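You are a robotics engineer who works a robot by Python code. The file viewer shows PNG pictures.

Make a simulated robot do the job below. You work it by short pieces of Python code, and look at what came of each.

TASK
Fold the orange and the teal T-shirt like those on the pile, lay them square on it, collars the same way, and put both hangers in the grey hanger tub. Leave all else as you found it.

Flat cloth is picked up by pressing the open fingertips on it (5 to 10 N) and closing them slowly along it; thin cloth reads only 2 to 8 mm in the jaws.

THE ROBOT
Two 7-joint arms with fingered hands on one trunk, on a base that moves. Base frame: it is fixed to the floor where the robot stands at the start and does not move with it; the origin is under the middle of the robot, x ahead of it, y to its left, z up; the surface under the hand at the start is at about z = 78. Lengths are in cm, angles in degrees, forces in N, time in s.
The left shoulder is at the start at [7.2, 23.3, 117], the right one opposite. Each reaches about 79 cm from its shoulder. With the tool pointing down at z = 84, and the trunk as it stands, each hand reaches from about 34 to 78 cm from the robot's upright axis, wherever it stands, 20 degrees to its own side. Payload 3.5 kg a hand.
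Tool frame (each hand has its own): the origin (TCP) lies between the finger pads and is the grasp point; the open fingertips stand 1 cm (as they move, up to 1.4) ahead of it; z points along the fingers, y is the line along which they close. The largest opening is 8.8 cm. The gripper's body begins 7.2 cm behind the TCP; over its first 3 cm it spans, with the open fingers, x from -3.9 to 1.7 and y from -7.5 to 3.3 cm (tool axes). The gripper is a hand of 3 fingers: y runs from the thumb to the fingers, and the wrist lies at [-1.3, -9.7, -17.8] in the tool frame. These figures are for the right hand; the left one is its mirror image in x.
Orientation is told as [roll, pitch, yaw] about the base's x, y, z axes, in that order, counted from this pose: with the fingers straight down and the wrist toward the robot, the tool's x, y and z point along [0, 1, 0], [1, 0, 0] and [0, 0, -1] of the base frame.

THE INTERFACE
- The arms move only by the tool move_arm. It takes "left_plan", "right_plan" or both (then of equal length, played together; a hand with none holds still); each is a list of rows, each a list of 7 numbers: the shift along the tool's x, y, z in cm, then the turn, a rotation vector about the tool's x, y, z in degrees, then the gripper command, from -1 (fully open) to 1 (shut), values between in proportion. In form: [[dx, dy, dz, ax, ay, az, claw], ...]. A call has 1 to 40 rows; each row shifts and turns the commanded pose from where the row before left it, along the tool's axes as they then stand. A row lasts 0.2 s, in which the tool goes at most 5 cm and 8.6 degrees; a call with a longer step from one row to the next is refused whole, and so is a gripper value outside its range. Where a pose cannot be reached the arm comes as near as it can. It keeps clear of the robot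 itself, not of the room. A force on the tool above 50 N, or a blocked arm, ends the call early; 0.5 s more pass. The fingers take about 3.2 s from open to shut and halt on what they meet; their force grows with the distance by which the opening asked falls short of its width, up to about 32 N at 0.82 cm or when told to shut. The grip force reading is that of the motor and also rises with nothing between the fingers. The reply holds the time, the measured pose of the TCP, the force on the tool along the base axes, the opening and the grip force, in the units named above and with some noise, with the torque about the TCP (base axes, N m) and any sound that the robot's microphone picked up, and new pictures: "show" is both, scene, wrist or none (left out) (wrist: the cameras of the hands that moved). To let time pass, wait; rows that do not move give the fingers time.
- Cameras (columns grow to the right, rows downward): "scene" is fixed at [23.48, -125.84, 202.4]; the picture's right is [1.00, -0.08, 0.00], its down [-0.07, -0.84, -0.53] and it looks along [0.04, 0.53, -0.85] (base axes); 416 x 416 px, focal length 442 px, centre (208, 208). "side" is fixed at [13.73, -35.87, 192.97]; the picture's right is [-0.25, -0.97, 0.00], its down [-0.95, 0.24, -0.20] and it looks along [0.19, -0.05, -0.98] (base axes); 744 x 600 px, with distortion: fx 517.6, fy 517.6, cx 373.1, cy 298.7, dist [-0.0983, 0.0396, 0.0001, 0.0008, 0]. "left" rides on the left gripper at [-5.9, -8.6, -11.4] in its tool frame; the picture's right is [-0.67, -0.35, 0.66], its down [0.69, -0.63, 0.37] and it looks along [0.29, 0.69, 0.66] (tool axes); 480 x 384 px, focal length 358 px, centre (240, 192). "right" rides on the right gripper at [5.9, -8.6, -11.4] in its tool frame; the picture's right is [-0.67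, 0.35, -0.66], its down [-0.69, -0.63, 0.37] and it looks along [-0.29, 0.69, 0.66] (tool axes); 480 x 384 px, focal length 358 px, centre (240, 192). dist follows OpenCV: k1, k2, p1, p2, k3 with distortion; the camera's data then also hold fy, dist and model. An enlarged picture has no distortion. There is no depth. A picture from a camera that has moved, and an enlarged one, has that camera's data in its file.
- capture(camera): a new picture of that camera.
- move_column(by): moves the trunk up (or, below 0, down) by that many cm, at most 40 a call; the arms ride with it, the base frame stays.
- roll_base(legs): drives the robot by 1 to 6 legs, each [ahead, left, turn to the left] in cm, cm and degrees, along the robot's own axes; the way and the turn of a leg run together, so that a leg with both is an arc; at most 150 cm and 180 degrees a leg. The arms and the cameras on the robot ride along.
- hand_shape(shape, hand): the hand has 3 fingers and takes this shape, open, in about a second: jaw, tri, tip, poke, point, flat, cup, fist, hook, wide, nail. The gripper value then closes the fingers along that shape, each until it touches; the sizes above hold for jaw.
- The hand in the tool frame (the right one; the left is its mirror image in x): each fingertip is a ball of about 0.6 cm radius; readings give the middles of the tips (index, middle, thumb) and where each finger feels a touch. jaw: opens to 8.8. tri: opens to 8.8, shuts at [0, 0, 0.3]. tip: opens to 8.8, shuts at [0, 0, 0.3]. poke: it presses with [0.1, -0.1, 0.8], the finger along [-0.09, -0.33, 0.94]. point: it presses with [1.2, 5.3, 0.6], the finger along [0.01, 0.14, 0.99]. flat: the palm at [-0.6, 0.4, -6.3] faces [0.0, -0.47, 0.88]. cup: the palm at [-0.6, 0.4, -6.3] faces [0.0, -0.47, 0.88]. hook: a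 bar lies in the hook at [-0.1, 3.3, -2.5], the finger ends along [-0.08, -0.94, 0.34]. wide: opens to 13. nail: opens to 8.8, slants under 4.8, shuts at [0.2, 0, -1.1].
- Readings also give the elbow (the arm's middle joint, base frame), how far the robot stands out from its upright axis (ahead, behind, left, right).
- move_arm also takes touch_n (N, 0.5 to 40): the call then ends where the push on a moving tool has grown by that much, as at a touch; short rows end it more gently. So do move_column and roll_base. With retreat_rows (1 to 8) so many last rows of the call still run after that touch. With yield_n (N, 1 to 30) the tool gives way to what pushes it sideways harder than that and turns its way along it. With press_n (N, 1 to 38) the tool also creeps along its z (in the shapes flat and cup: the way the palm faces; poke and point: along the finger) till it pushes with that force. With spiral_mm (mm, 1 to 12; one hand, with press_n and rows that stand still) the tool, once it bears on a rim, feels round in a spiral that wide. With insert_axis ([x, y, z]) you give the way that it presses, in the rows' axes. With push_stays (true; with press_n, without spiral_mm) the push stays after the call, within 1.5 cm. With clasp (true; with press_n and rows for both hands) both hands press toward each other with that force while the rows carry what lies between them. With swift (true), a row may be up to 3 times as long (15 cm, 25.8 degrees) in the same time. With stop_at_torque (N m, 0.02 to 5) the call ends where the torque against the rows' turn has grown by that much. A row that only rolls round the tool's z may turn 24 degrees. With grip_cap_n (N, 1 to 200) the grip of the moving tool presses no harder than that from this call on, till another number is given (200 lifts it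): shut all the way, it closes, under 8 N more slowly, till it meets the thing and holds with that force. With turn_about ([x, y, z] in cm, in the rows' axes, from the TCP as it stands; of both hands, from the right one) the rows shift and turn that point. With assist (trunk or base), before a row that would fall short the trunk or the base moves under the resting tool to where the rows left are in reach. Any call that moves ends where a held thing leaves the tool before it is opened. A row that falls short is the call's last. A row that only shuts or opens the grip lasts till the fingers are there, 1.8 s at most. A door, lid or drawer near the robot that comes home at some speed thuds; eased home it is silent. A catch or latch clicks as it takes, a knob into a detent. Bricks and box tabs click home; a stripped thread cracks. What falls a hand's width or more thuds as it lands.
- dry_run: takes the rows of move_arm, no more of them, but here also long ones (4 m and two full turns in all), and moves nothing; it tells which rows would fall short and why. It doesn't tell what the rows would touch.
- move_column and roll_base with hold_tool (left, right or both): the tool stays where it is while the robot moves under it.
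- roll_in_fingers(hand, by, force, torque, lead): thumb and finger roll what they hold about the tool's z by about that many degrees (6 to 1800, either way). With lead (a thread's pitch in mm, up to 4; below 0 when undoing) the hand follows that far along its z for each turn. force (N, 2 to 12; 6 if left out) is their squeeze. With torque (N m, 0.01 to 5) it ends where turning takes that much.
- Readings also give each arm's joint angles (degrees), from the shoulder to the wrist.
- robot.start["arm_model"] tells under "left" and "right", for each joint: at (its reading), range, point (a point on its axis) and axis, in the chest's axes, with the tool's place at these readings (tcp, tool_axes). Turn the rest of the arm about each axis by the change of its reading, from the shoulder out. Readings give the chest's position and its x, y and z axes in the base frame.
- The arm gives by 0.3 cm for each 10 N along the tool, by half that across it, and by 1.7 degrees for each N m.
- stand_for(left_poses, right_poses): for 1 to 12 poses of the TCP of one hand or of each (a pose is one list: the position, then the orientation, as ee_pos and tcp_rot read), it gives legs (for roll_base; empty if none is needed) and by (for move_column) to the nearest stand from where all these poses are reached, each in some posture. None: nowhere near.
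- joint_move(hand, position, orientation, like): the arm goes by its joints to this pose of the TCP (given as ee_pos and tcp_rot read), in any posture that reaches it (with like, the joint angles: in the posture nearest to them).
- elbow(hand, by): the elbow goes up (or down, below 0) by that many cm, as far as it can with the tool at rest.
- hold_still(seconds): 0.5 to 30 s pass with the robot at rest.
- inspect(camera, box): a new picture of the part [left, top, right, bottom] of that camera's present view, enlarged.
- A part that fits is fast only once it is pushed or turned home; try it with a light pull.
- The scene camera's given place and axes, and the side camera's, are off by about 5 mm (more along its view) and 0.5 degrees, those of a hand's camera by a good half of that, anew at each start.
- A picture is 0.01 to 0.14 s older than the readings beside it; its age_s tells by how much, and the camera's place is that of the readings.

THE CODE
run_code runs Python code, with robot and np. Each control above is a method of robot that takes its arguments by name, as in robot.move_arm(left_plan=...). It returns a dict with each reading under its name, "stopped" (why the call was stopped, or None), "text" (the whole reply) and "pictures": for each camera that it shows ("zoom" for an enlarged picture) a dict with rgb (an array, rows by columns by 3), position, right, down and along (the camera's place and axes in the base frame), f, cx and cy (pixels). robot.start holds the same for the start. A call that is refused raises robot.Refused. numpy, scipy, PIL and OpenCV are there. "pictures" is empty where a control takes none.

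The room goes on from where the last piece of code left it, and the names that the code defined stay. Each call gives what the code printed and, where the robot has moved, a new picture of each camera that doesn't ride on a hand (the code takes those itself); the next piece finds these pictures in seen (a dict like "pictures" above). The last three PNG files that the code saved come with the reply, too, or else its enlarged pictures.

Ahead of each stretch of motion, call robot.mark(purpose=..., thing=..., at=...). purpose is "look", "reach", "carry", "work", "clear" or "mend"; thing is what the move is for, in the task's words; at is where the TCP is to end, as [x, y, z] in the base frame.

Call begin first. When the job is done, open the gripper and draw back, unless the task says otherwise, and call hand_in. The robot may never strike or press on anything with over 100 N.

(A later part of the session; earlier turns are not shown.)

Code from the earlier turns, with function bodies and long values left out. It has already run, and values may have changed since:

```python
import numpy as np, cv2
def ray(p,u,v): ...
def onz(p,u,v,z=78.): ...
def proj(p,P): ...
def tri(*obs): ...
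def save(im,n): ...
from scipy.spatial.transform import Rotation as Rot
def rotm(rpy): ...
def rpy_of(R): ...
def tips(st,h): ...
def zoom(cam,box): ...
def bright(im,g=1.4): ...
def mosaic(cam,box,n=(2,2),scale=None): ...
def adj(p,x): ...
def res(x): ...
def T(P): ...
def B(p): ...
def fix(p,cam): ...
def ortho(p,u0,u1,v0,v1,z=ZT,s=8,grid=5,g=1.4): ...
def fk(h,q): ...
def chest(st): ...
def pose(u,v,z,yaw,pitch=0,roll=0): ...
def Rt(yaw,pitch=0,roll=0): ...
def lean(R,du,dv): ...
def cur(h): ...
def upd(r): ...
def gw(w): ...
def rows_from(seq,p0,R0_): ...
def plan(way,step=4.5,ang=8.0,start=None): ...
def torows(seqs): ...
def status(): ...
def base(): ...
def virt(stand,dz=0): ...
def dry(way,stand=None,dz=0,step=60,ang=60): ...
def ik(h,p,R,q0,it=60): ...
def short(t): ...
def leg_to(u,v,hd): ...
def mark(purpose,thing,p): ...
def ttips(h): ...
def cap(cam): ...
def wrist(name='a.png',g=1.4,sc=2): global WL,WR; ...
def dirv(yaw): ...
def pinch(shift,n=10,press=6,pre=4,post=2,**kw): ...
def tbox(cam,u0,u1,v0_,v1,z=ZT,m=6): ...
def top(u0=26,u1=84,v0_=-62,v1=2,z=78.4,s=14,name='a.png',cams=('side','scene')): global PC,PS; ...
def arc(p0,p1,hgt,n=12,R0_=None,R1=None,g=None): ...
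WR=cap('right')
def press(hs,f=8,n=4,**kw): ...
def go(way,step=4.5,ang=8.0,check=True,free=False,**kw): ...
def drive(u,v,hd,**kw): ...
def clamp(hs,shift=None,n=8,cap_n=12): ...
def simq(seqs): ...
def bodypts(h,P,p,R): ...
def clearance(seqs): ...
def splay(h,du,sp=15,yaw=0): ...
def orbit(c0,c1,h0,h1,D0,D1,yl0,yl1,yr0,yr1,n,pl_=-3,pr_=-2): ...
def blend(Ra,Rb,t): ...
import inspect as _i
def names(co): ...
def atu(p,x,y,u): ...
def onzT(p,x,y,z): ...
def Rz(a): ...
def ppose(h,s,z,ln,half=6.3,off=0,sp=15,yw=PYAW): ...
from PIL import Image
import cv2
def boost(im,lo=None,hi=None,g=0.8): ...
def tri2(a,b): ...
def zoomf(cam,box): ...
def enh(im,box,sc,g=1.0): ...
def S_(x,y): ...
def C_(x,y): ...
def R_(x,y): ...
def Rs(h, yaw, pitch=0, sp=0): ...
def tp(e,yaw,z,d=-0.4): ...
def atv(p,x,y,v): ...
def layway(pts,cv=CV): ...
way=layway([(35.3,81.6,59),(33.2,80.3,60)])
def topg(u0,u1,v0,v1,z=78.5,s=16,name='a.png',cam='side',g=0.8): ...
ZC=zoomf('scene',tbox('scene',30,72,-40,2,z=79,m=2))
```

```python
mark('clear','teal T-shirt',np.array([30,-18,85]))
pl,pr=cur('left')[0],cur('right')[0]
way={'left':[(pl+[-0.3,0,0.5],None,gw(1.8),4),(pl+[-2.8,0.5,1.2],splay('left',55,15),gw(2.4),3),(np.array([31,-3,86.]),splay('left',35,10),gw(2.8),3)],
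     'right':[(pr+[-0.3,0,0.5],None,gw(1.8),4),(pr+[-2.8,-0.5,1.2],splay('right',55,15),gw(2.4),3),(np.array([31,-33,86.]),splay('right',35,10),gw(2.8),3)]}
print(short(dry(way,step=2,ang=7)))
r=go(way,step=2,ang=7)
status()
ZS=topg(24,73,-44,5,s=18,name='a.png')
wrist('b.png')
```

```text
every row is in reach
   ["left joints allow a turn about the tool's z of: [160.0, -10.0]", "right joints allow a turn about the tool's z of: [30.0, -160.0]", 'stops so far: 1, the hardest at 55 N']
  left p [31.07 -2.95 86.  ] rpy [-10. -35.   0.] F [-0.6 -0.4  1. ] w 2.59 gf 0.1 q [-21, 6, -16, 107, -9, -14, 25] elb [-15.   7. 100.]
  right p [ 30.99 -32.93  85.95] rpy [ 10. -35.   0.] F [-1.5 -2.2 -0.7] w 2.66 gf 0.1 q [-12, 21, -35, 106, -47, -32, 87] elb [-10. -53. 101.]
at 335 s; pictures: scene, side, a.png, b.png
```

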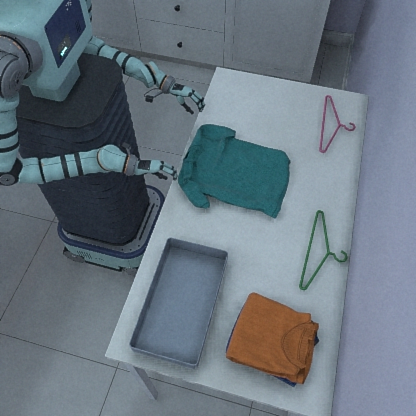

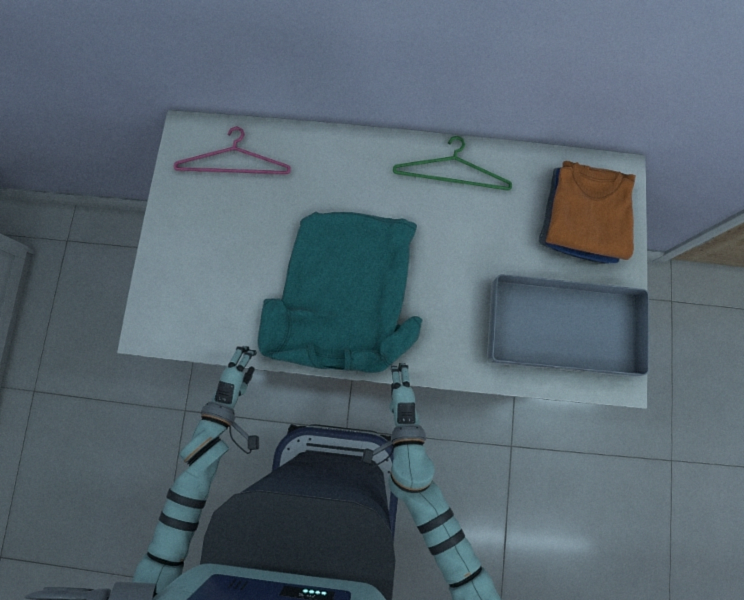

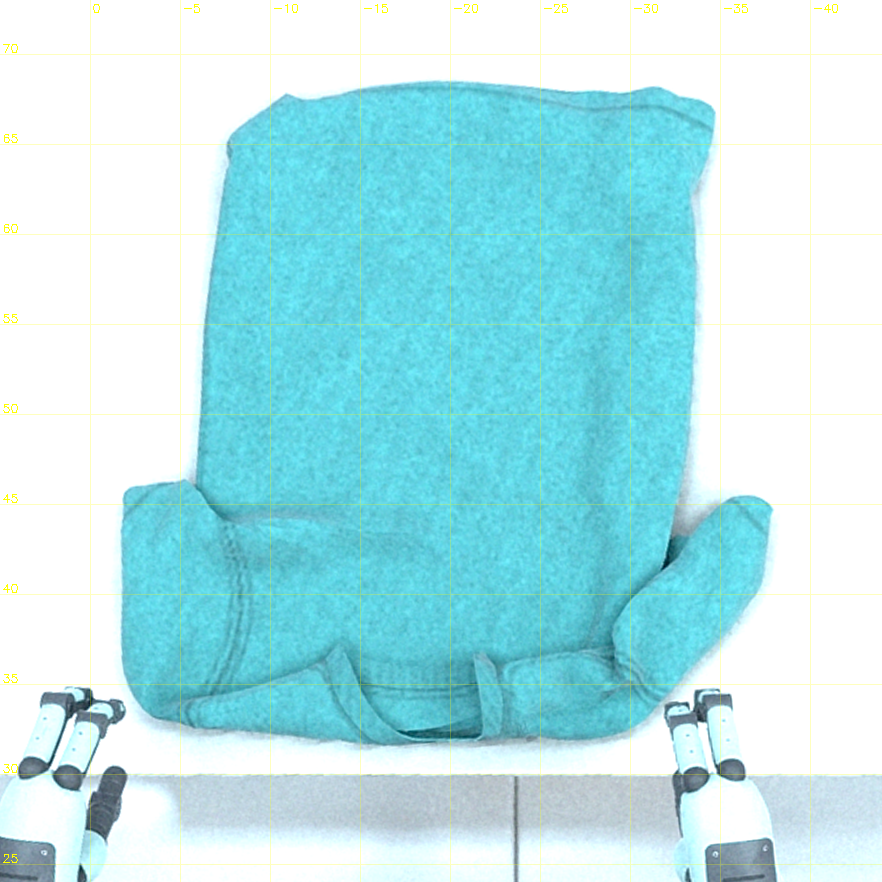

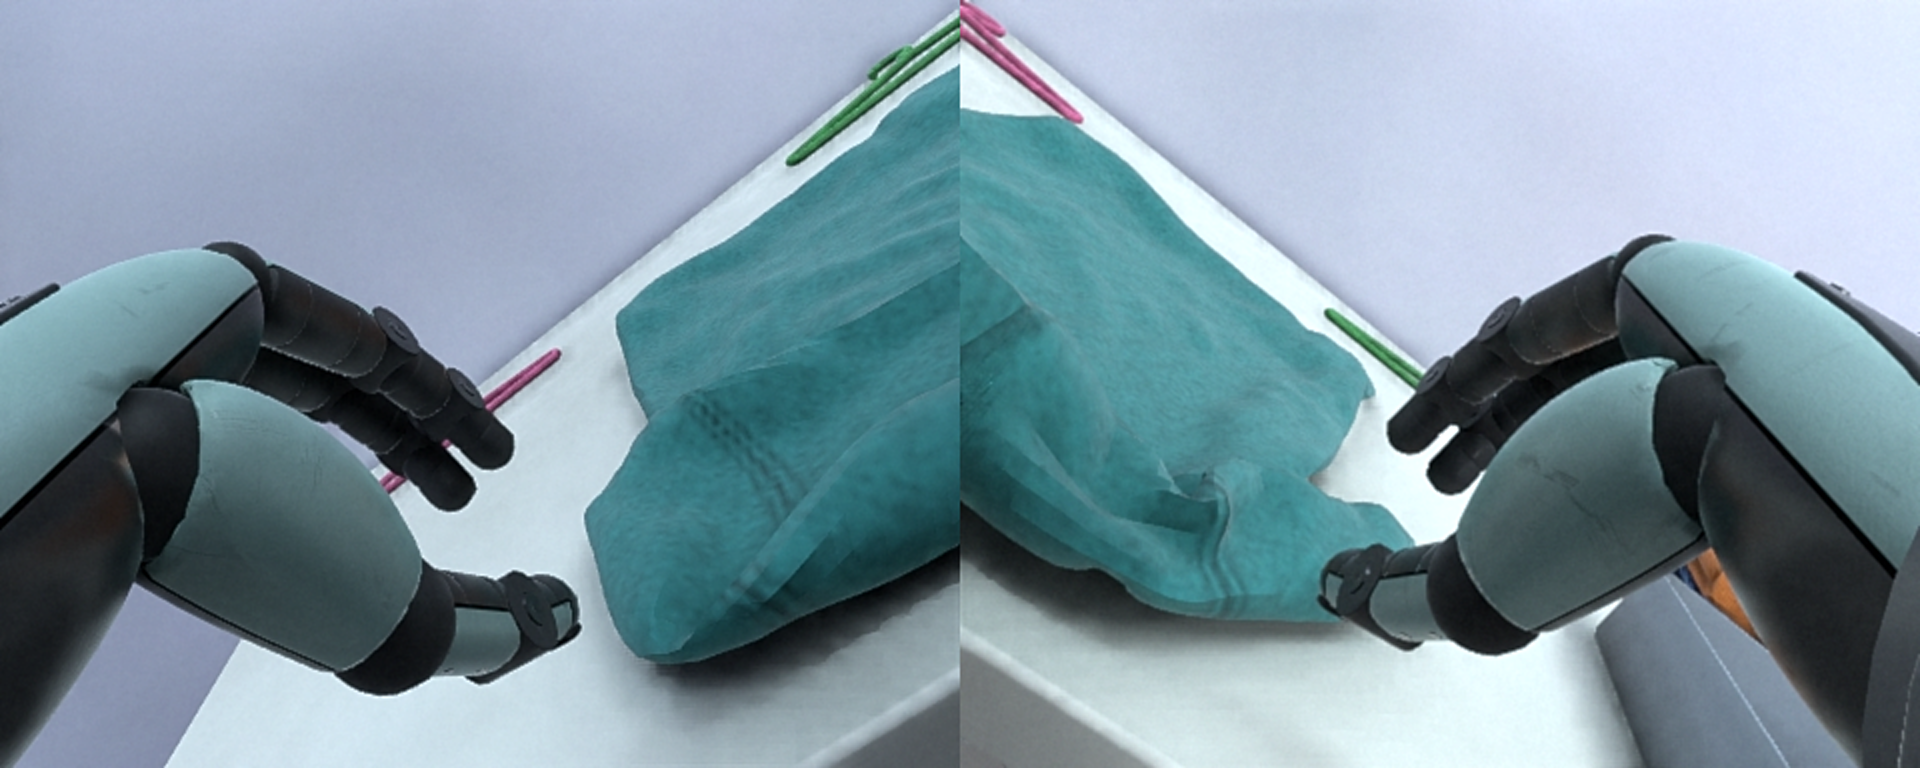

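```python
ZC=topg(28,50,-42,3,s=18,name='a.png',cam='scene')
eL=np.array([36.3,-1.8]); eR=np.array([37.4,-34.2]); yl,yr=-72,47
RL_,RR_=Rt(yl,-4),Rt(yr,-4)
way={'left':[(tp(eL,yl,84.5,0.2),RL_,gw(3.2)),(tp(eL,yl,79.4,0.2),RL_,gw(3.2),3)],'right':[(tp(eR,yr,84.5,0.2),RR_,gw(3.2)),(tp(eR,yr,79.4,0.2),RR_,gw(3.2),3)]}
print(short(dry(way,step=3,ang=8)))
print(clearance(plan(way,3.0)))
for x,y in [(650,660),(600,570),(585,515),(740,600),(700,660)]:
    print('L',[np.round(onzT(WL,x/2,y/2,z),1) for z in (79,80.5)])
for x,y in [(1215,615),(1320,620),(1225,470)]:
    print('R',[np.round(onzT(WR,(x-960)/2,y/2,z),1) for z in (79,80.5)])
```

```text
every row is in reach
arm gap min 20.4 at row 1/13; lowest link z 84.1; ik err 0.01 0.02 end q [  73.   37. -134.   72.   45.   26.   24.] [ 50.  45. -92.  81.  36. -14.  43.]
20.35585644463837
L [array([34.5, -2.4, 79. ]), array([32.3, -2.9, 80.5])]
L [array([40.4, -1.7, 79. ]), array([37.5, -2.3, 80.5])]
L [array([45.1, -1.7, 79. ]), array([41.6, -2.3, 80.5])]
L [array([34.5, -5.3, 79. ]), array([32.3, -5.5, 80.5])]
L [array([33.4, -3.6, 79. ]), array([31.3, -4. , 80.5])]
R [array([ 34.5, -31.5,  79. ]), array([ 32.3, -31.2,  80.5])]
R [array([ 37.4, -34.6,  79. ]), array([ 34.8, -33.9,  80.5])]
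R [array([ 42.1, -29.4,  79. ]), array([ 38.9, -29.3,  80.5])]
at 335 s; pictures: scene, side, a.png
```

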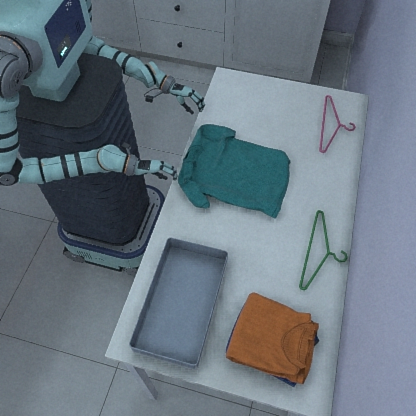

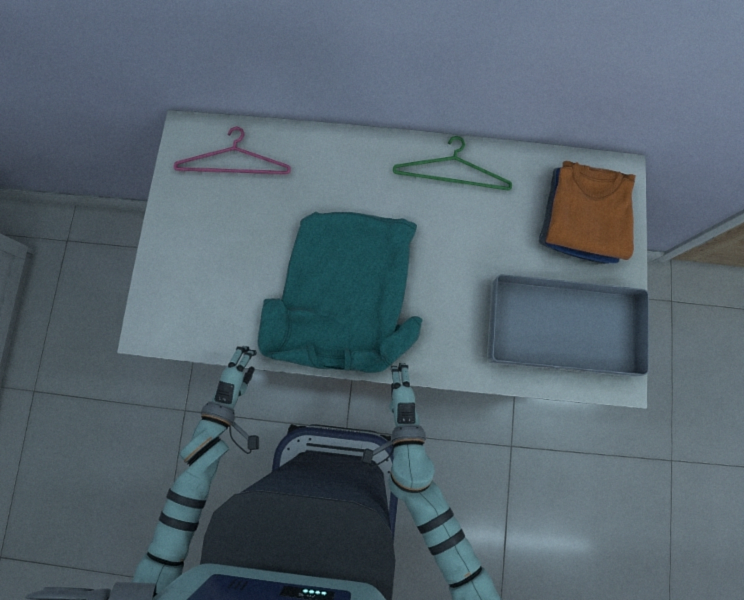

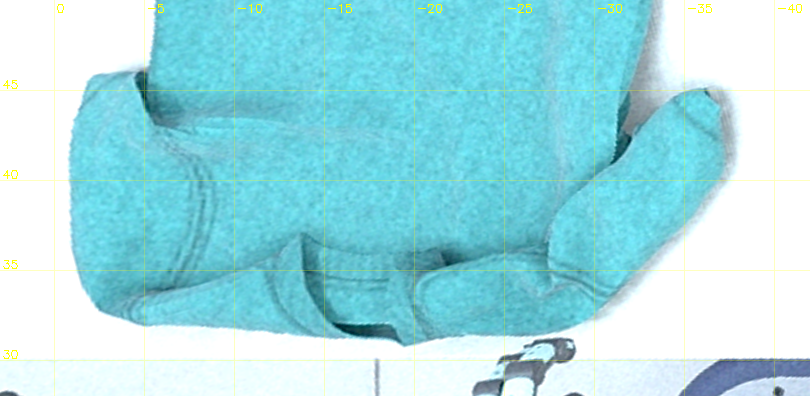

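```python
mark('mend','teal T-shirt',np.array([36,-18,79.3]))
eL=np.array([35.7,-2.1]); eR=np.array([37.0,-33.9]); yl,yr=-66,47
RL_,RR_=Rt(yl,-4),Rt(yr,-4)
way={'left':[(tp(eL,yl,84.0,0.3),RL_,gw(3.3)),(tp(eL,yl,80.6,0.3),RL_,gw(3.3),2),(tp(eL,yl,79.4,0.3),RL_,gw(3.3),2)],'right':[(tp(eR,yr,84.0,0.3),RR_,gw(3.3)),(tp(eR,yr,80.6,0.3),RR_,gw(3.3),2),(tp(eR,yr,79.4,0.3),RR_,gw(3.3),2)]}
r=go(way,step=3)
status(); print(ttips('left'),ttips('right'))
wrist('b.png')
```

```text
["left joints allow a turn about the tool's z of: [260.0, 0.0]", "right joints allow a turn about the tool's z of: [130.0, -100.0]", 'stops so far: 1, the hardest at 55 N']
  left p [35.81 -2.39 79.34] rpy [ -0.  -4. -66.] F [-0.7  2.6  1.1] w 3.15 gf 0.1 q [70, 41, -128, 78, 58, 17, 14] elb [ 23.  17. 122.]
  right p [ 37.23 -33.75  79.45] rpy [ 0. -4. 47.] F [ 0.3  1.1 -0.5] w 3.18 gf 0.0 q [48, 46, -89, 84, 36, -16, 42] elb [ 17. -60. 115.]
[[36.29 -4.66 79.26]
 [37.55 -4.   79.22]
 [34.9  -0.36 78.87]] [[ 38.34 -31.79  79.37]
 [ 39.34 -32.71  79.14]
 [ 35.61 -35.44  78.99]]
at 339 s; pictures: scene, side, b.png
```

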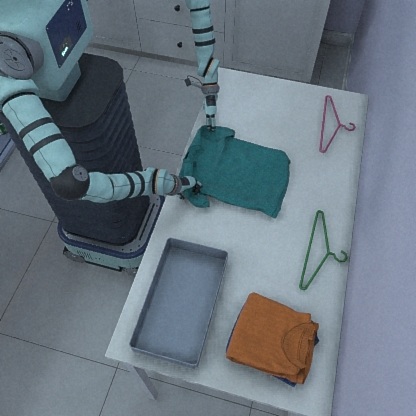

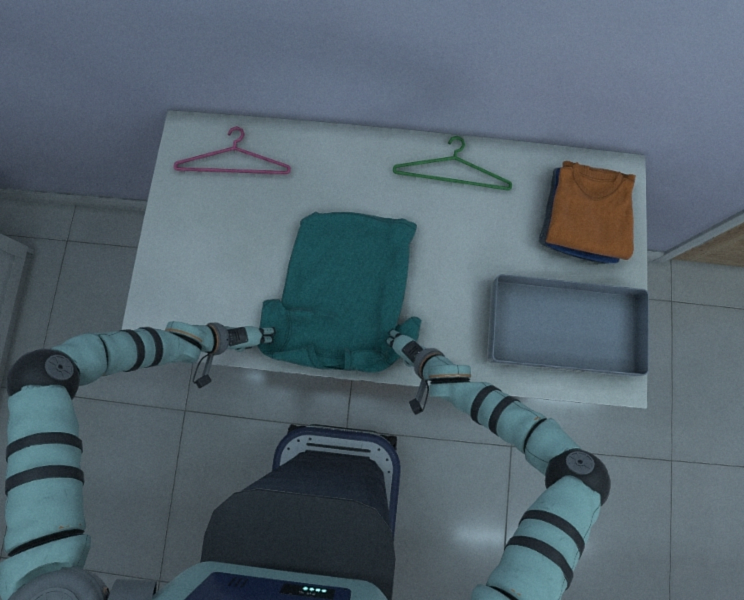

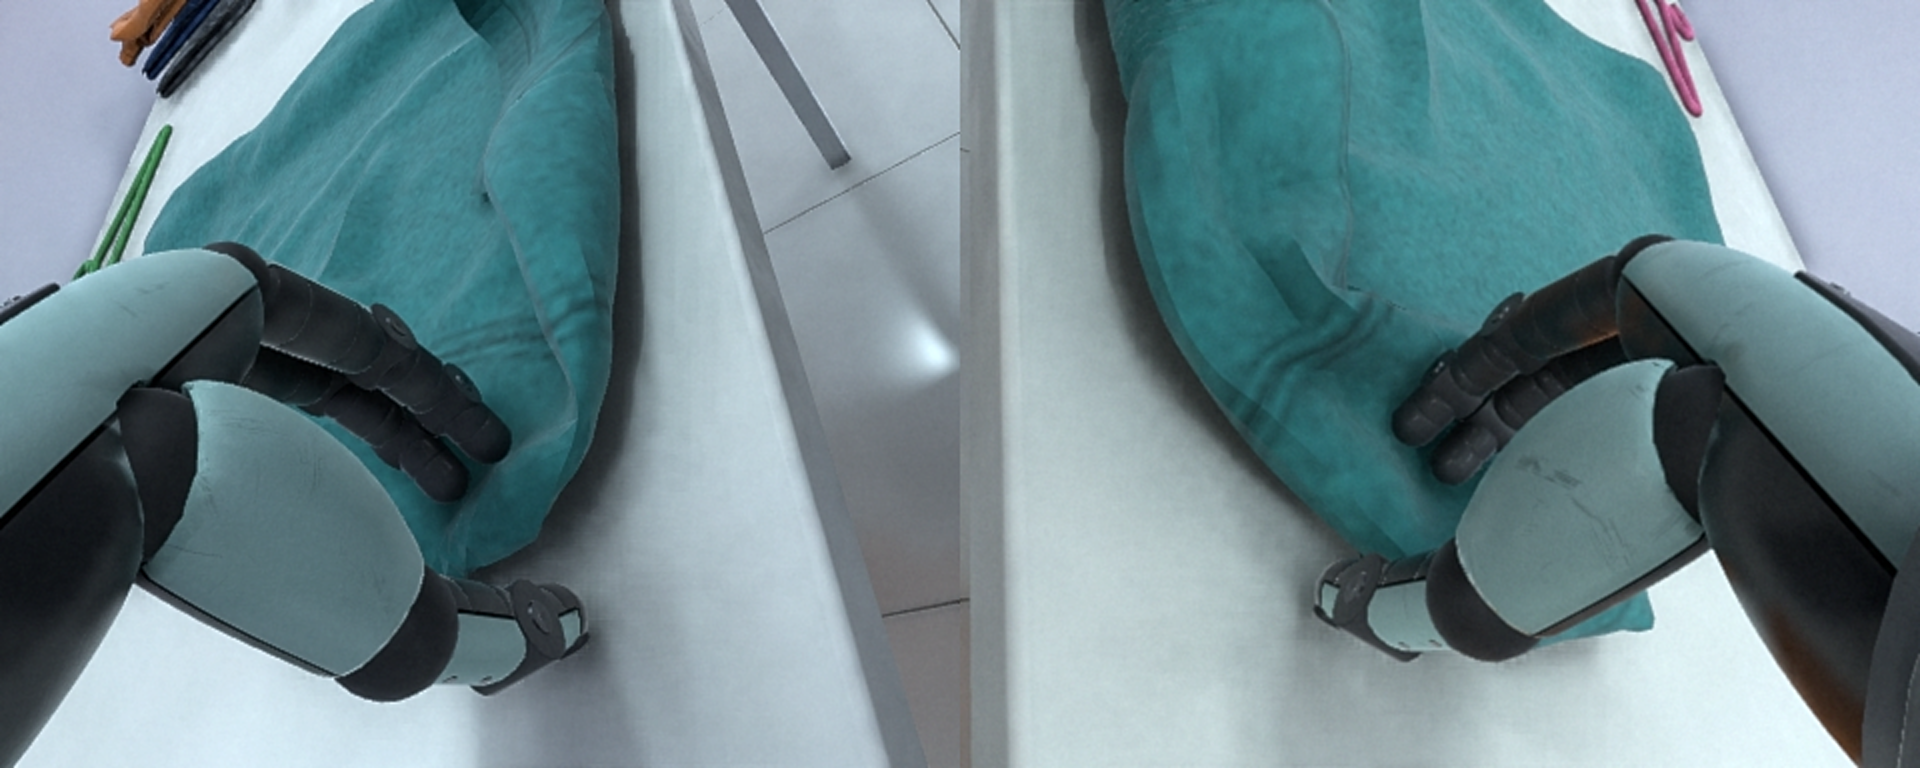

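```python
r=pinch({'left':1.3,'right':1.3},n=10,press=5,pre=2,grip_cap_n=19)
status(); print(ttips('left'),ttips('right'))
wrist('b.png')
```

```text
['t: 342.1', "left joints allow a turn about the tool's z of: [90.0, 0.0]", "right joints allow a turn about the tool's z of: [120.0, -90.0]", 'stops so far: 1, the hardest at 55 N'] None
  left p [36.35 -3.69 79.03] rpy [ -0.  -4. -66.] F [-0.   2.4  4.8] w 0.59 gf 18.9 q [70, 39, -128, 76, 58, 17, 16] elb [ 23.  16. 122.]
  right p [ 38.15 -32.77  79.19] rpy [ 0. -4. 47.] F [-0.3 -0.7  3.9] w 0.7 gf 18.7 q [50, 43, -90, 81, 38, -16, 42] elb [ 18. -59. 115.]
[[35.91 -4.77 78.84]
 [37.4  -3.79 78.95]
 [36.13 -3.55 79.02]] [[ 38.23 -31.52  78.93]
 [ 39.39 -32.9   79.06]
 [ 37.66 -32.83  79.08]]
at 342 s; pictures: scene, side, b.png
```

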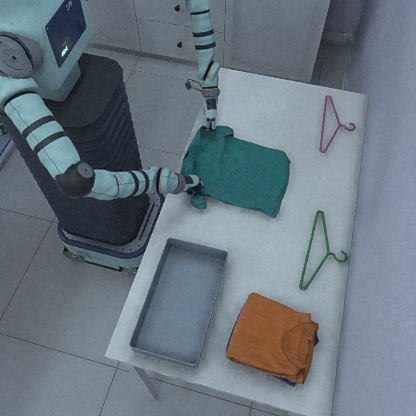

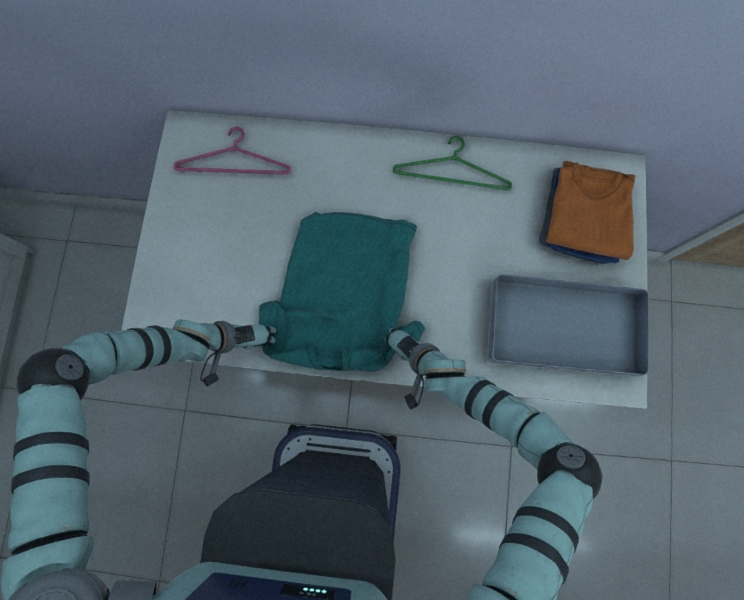

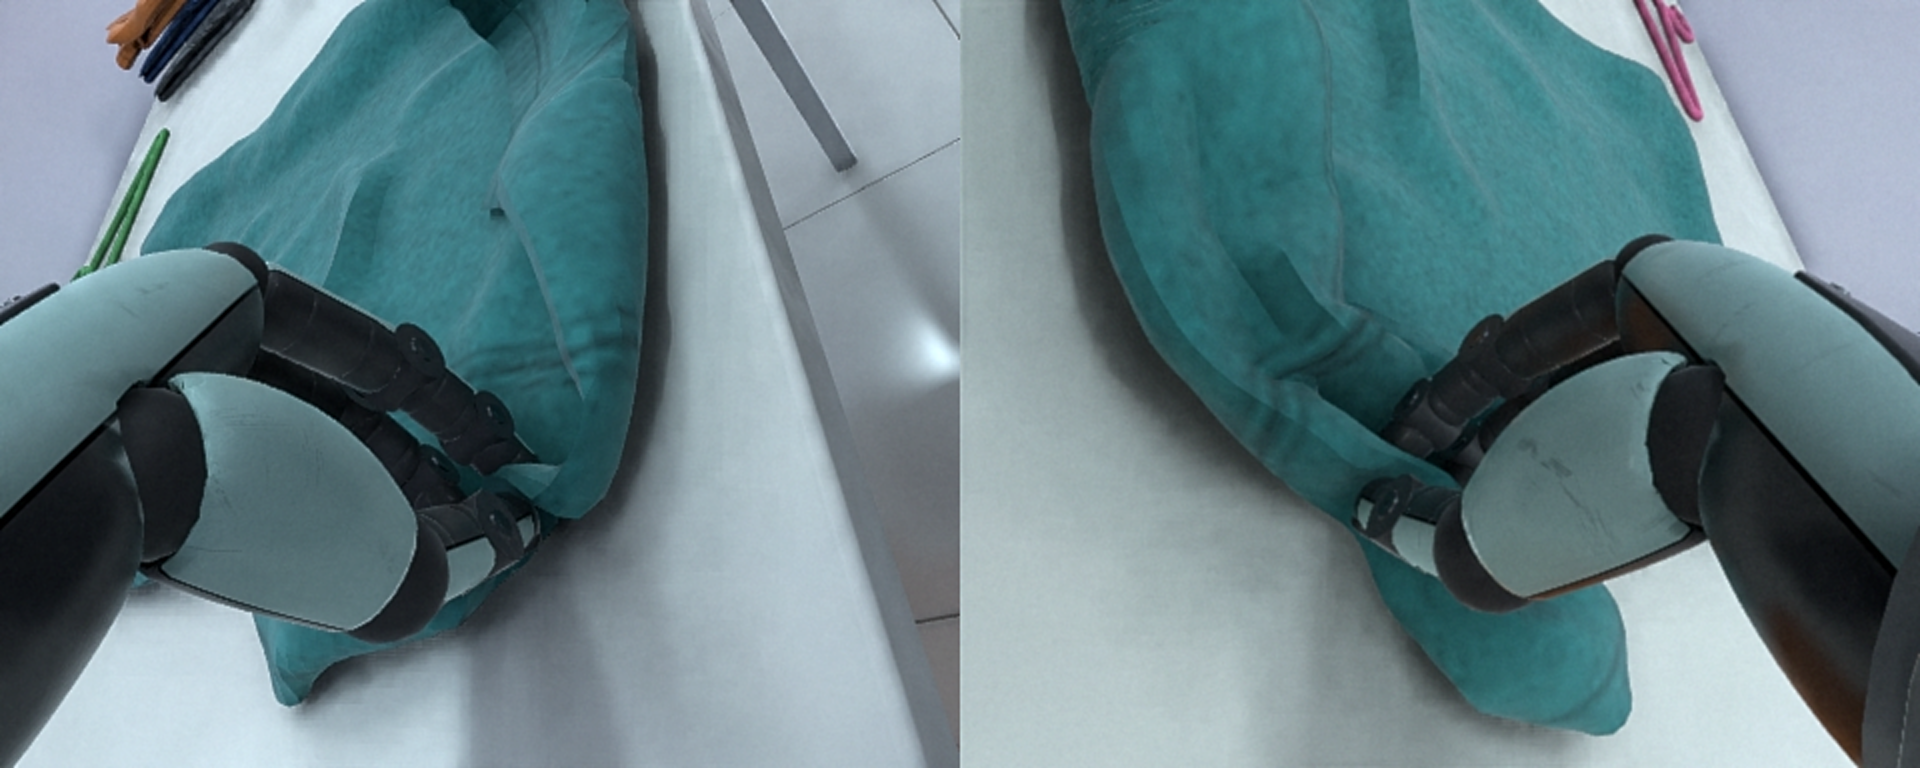

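```python
mark('mend','teal T-shirt',np.array([72,-20,116]))
CV=-19.5
def Rh(h,toe,ln,sp,tw=0):
    sg=1 if h=='left' else -1
    return Rz(-sg*toe)@splay(h,ln,sp)@Rot.from_euler('z',sg*tw,degrees=True).as_matrix()
pl,pr=cur('left')[0],cur('right')[0]
way={'left':[(pl+[0,0.1,1.8],None,None,2),(np.array([39,-3.4,86.]),Rh('left',45,0,12),None),(np.array([43,-3.6,95.]),Rh('left',25,0,22),None)],
     'right':[(pr+[0,-0.1,1.8],None,None,2),(np.array([39.5,-33.6,86.]),Rh('right',35,0,12),None),(np.array([43,-34.6,95.]),Rh('right',25,0,22),None)]}
print(short(dry(way,step=2.5,ang=7)))
r=go(way,step=2.5,ang=7)
status()
wrist('b.png')
ZC=zoomf('scene',[150,70,310,230]); ZS=zoomf('side',[200,180,480,400])
Image.fromarray(np.hstack([cv2.resize(boost(ZS['rgb'],g=0.9),(930,750)),cv2.resize(boost(ZC['rgb'],g=0.9),(750,750),interpolation=cv2.INTER_CUBIC)])).save('a.png')
```

```text
every row is in reach
   ["left joints allow a turn about the tool's z of: [90.0, -140.0]", "right joints allow a turn about the tool's z of: [0.0, 0.0]", 'stops so far: 1, the hardest at 55 N']
  left p [43.01 -3.52 94.92] rpy [-22.   0. -25.] F [-0.7  0.5  2.2] w 0.44 gf 18.9 q [92, 51, -131, 92, 77, 7, 55] elb [ 23.  19. 134.]
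  right p [ 42.97 -34.61  94.83] rpy [22.  0. 25.] F [-0.4  1.3  1.2] w 0.59 gf 19.4 q [78, 57, -108, 92, 98, -10, 30] elb [ 21. -61. 129.]
at 346 s; pictures: scene, side, b.png, a.png
```

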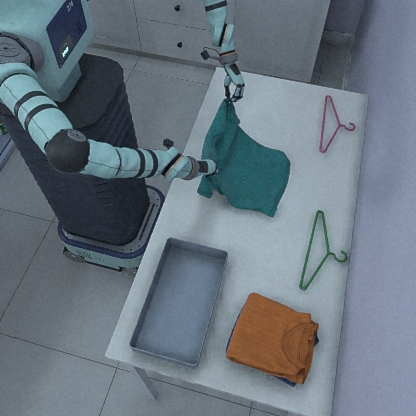

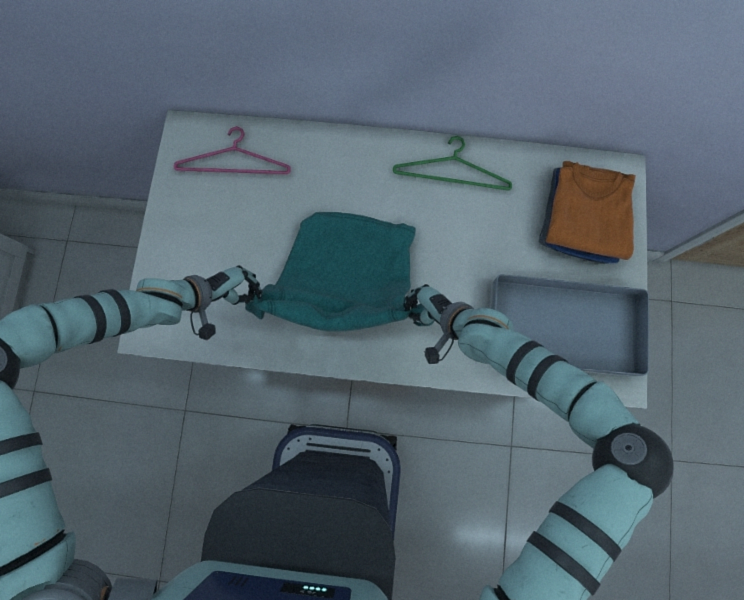

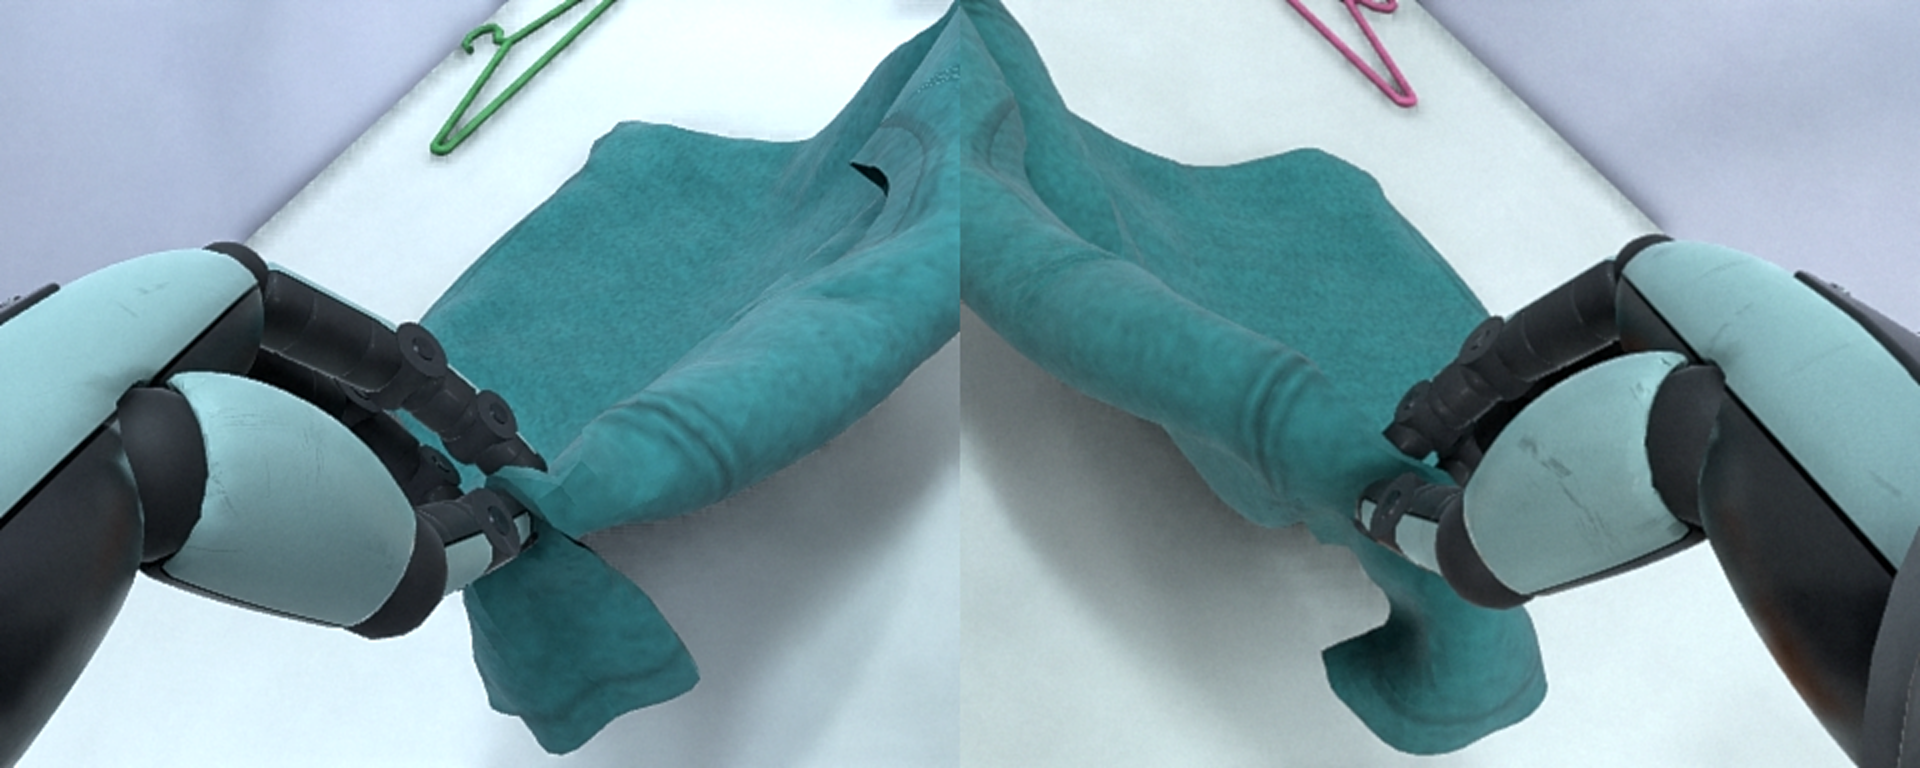

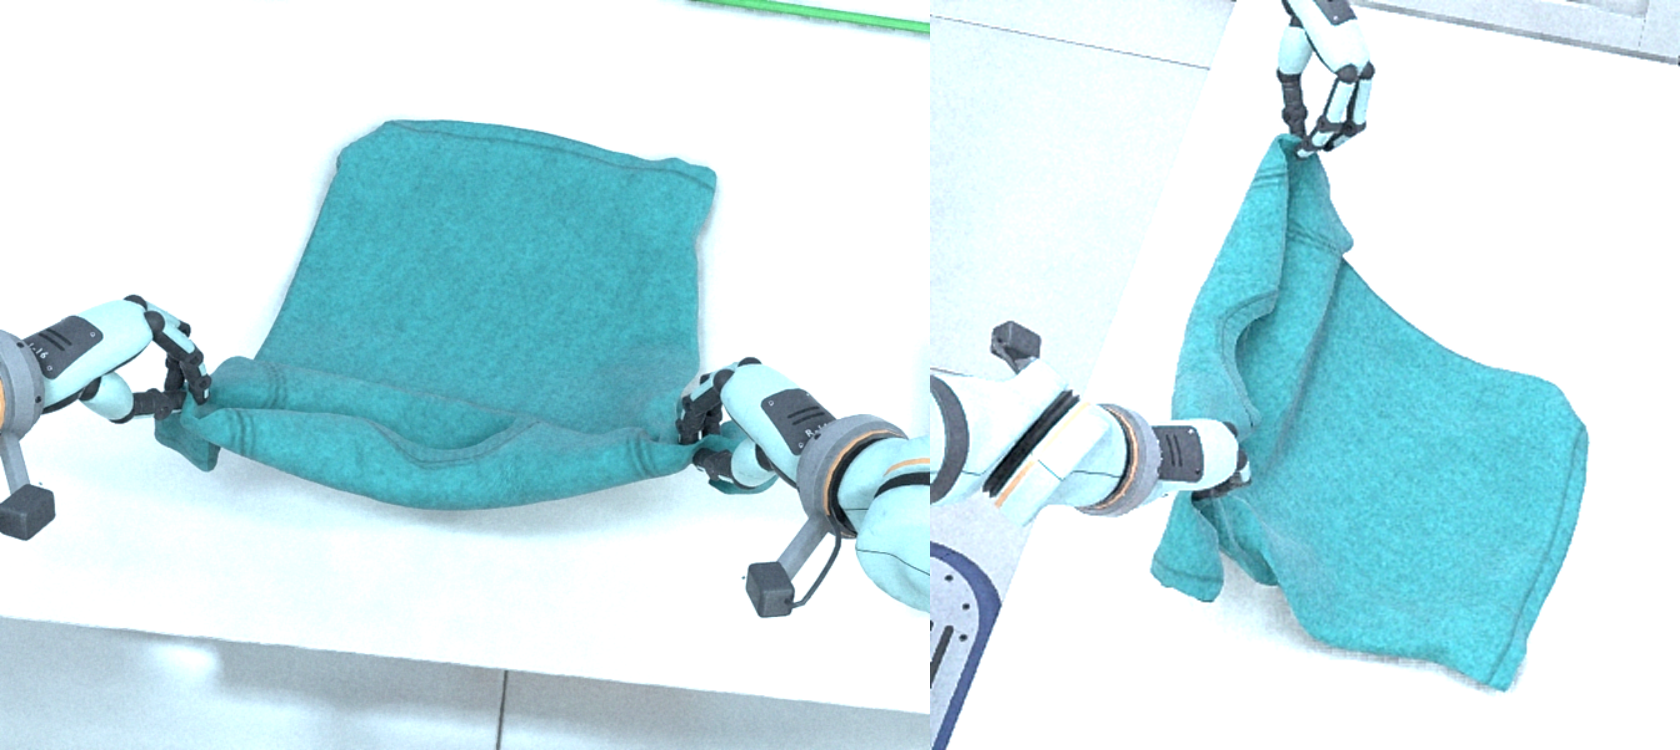

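```python
def hw(pts,half=16.0,cv=None):
    cv=CV if cv is None else cv
    return {h:[(np.array([u,cv+sg*half,z]),Rh(h,toe,ln,sp),None) for u,z,toe,ln,sp in pts] for h,sg in(('left',1),('right',-1))}
CV=-19.8
way=hw([(53,105,22,12,25),(63,114,20,25,25),(70.5,117,20,36,25)])
print(short(dry(way,step=3,ang=7)))
r=go(way,step=3,ang=7)
status()
wrist('b.png')
ZC=zoomf('scene',[240,30,416,250]); ZS=zoomf('side',[200,0,520,260])
Image.fromarray(np.hstack([cv2.resize(boost(ZS['rgb'],g=0.9),(930,750)),cv2.resize(boost(ZC['rgb'],g=0.9),(750,750),interpolation=cv2.INTER_CUBIC)])).save('a.png')
```

```text
left hand would fall short: row 13 (row 13: the arm is stretched; short by 2.8 cm and 4.0 degrees; the last pose is in reach with the trunk moved by -10.0 cm; with assist the robot looks for a place from which the rows are in reach) | right hand would fall short: row 13 (row 13: the arm is stretched; short by 2.9 cm and 4.0 degrees; the last pose is in reach with the trunk moved by -10.0 cm; with assist the robot loo
DRY: left hand would fall short: row 13 (row 13: the arm is stretched; short by 2.8 cm and 4.0 degrees; the last pose is in reach with the trunk moved by -10.0 cm; with assist the robot looks for a place from which the rows are in reach) | right hand would fall short: row 13 (row 13: the arm is stretched; short by 2.9 cm and 4.0 degrees; the last pose is in reach with the trunk moved by -10.0 cm; with assist the robot loo
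Traceback (most recent call last):
  File "code127", line 7, in <module>
    r=go(way,step=3,ang=7)
  File "code36", line 12, in go
    if 'every row is in reach' not in t: print('DRY:',short(t)); raise RuntimeError('out of reach')
                                                                 ^^^^^^^^^^^^^^^^^^^^^^^^^^^^^^^^^^
RuntimeError: out of reach
at 346 s; pictures: scene, side
```

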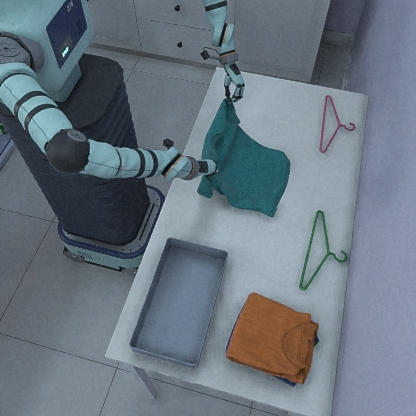

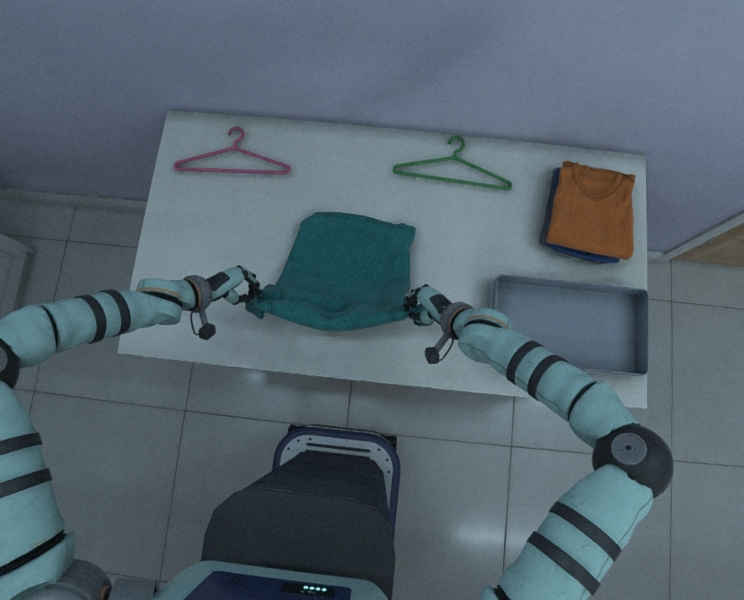

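```python
way=hw([(53,105,22,12,25),(62,114,18,24,23),(66,117,15,32,22)])
r=go(way,step=3,ang=7)
status()
wrist('b.png')
ZC=zoomf('scene',[220,30,400,240]); ZS=zoomf('side',[190,10,510,270])
Image.fromarray(np.hstack([cv2.resize(boost(ZS['rgb'],g=0.9),(930,750)),cv2.resize(boost(ZC['rgb'],g=0.9),(750,750),interpolation=cv2.INTER_CUBIC)])).save('a.png')
```

```text
["left joints allow a turn about the tool's z of: [20.0, -100.0]", "right joints allow a turn about the tool's z of: [0.0, -20.0]", 'stops so far: 1, the hardest at 55 N']
  left p [ 65.94  -3.81 116.97] rpy [-22. -32. -15.] F [-1.  -1.   1.3] w 0.44 gf 19.0 q [96, 43, -118, 54, 52, 18, 80] elb [ 25.  14. 136.]
  right p [ 65.96 -35.94 116.98] rpy [ 22. -32.  15.] F [-2.2 -0.3  0. ] w 0.55 gf 18.7 q [74, 44, -64, 53, 122, -22, -10] elb [ 24. -56. 127.]
at 350 s; pictures: scene, side, b.png, a.png
```

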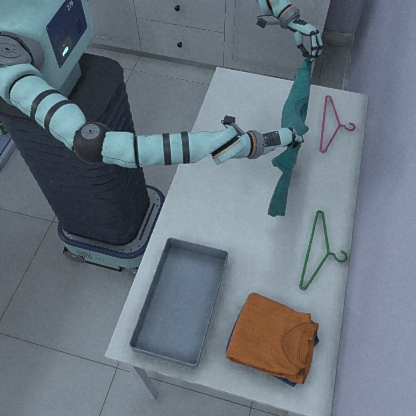

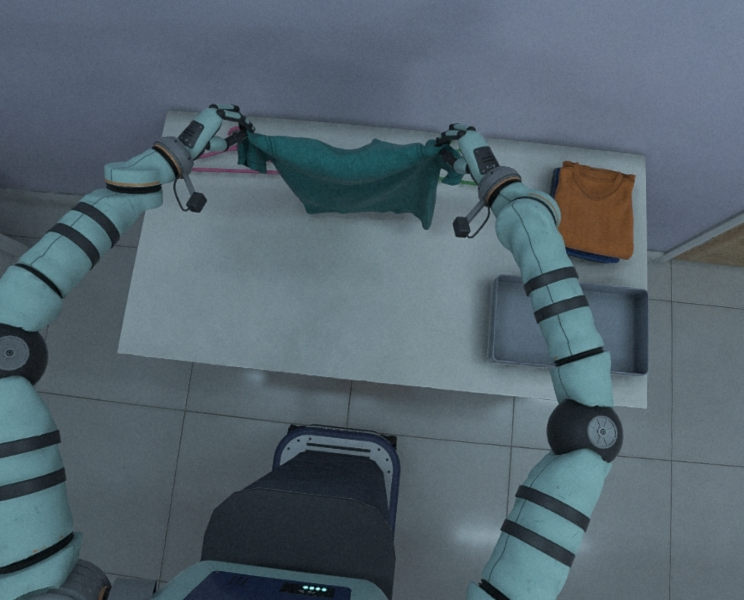

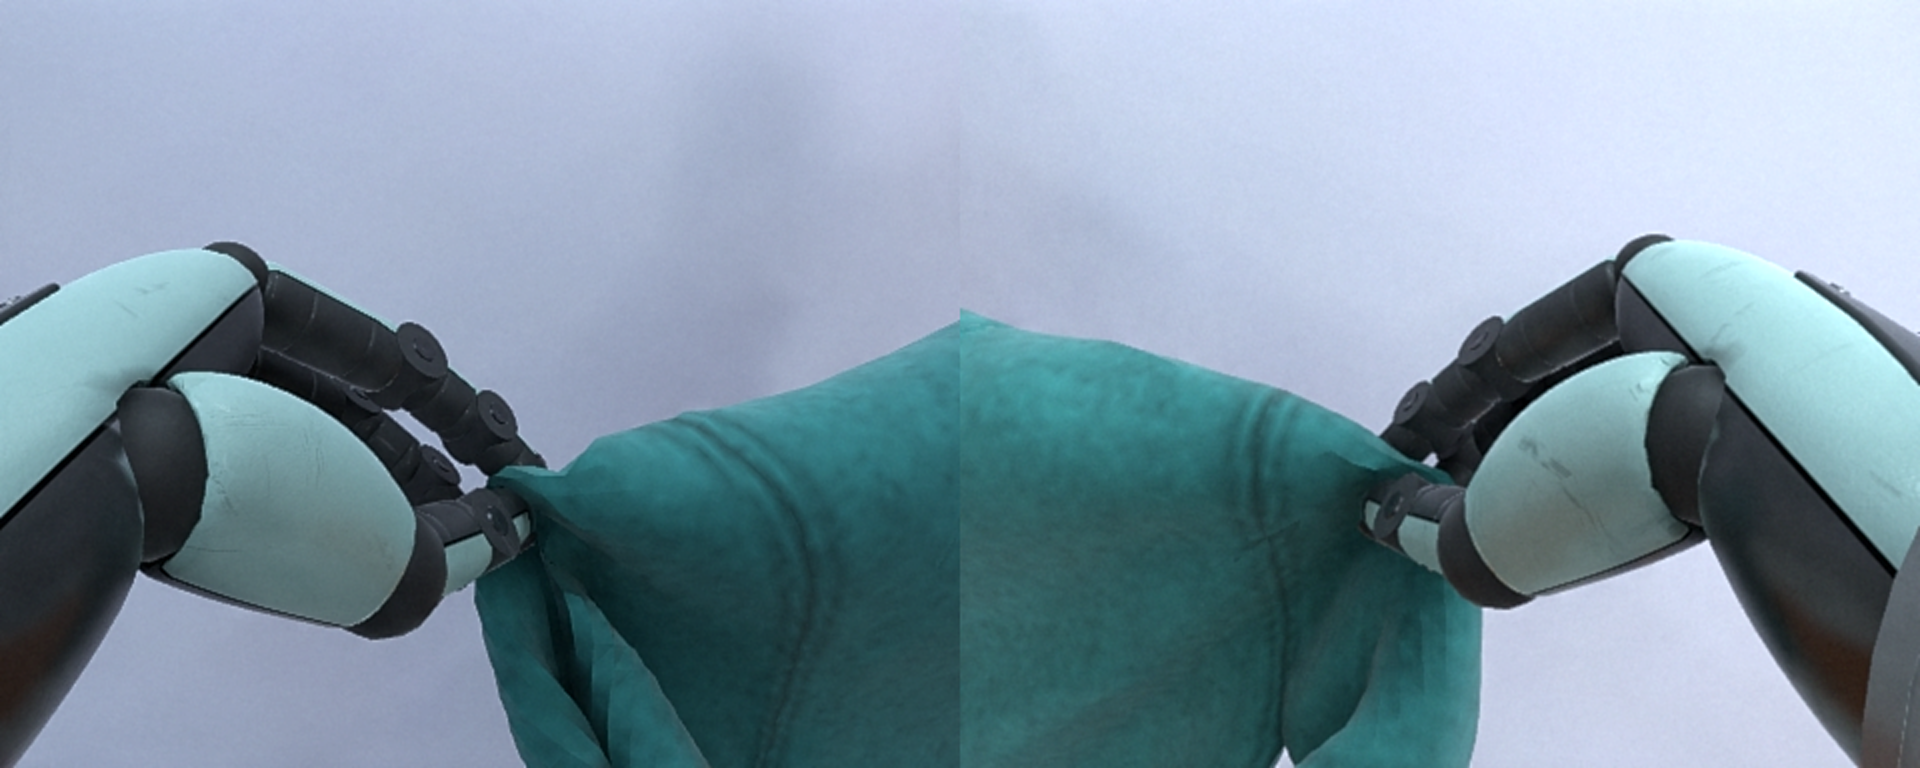

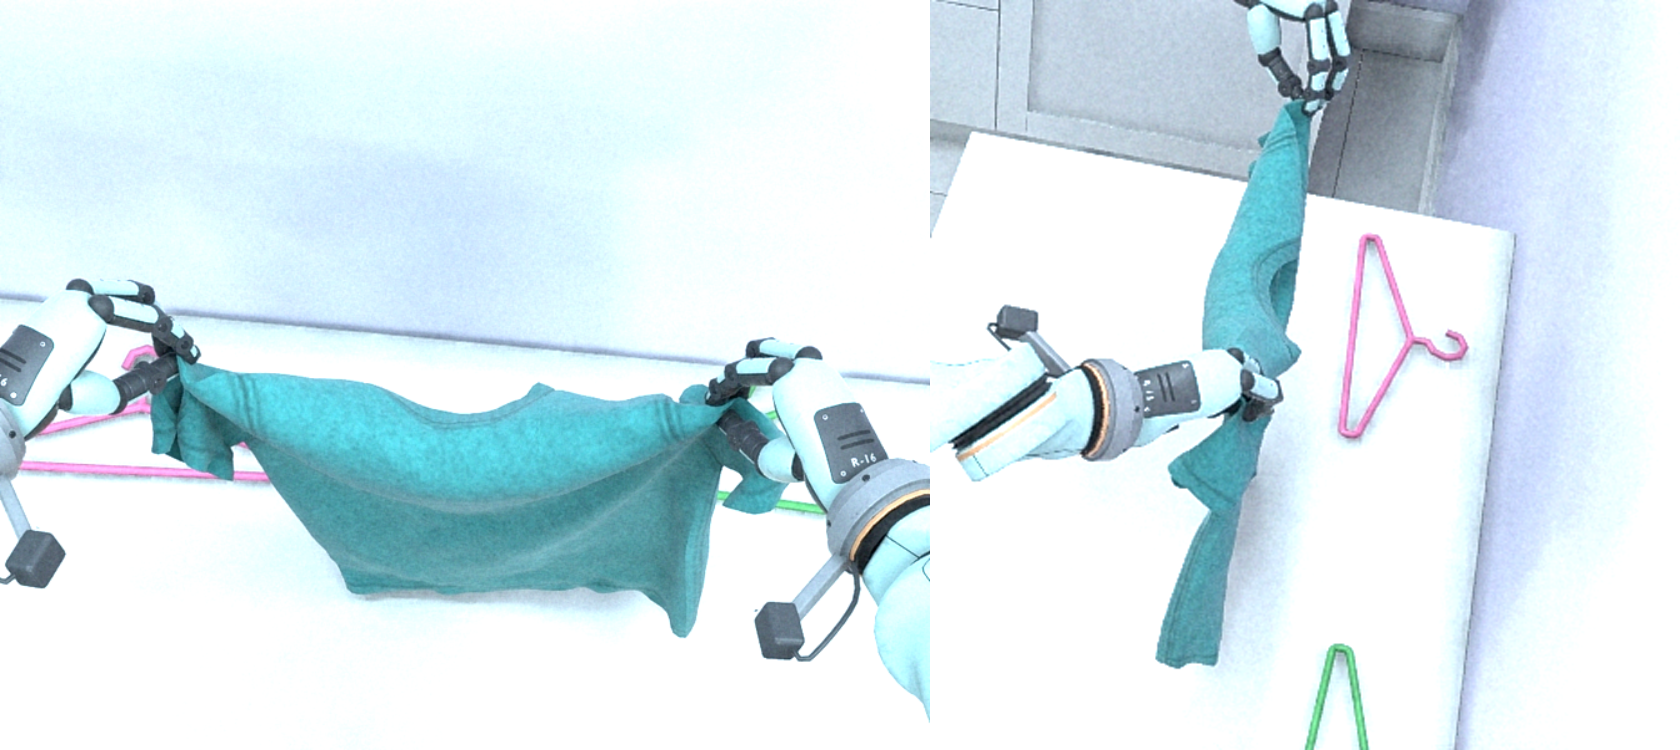

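```python
for nm,a,b in [('R corner',(683,635),(1158,660)),('R corner b',(683,635),(1172,666)),('R fold',(655,603),(1216,664))]:
    o=tri(S_(*a),C_(*b)); print(nm,np.round(T(o[0]),1),np.round(o[1],2))
for a in [(352,593),(450,593),(560,590),(640,590),(683,635)]:
    print(a,[np.round(onzT(*S_(*a),z),1) for z in (80,83)])
ZS2=zoomf('side',[280,150,460,260])
Image.fromarray(cv2.resize(boost(ZS2['rgb'],g=0.8),None,fx=1.6,fy=1.6,interpolation=cv2.INTER_CUBIC)).save('a.png')
```

```text
R corner [ 64.6 -36.8  83.3] [0. 0.]
R corner b [ 65.4 -36.7  82.1] [0.49 0.49]
R fold [ 69.  -34.2  79.9] [0.72 0.72]
(352, 593) [array([66.6, -9.5, 80. ]), array([ 65.5, -10. ,  83. ])]
(450, 593) [array([ 67.4, -17.5,  80. ]), array([ 66.3, -17.8,  83. ])]
(560, 590) [array([ 68.6, -26.6,  80. ]), array([ 67.5, -26.6,  83. ])]
(640, 590) [array([ 69.3, -33.2,  80. ]), array([ 68.1, -33.1,  83. ])]
(683, 635) [array([ 65.7, -37. ,  80. ]), array([ 64.7, -36.8,  83. ])]
at 351 s; pictures: a.png
```

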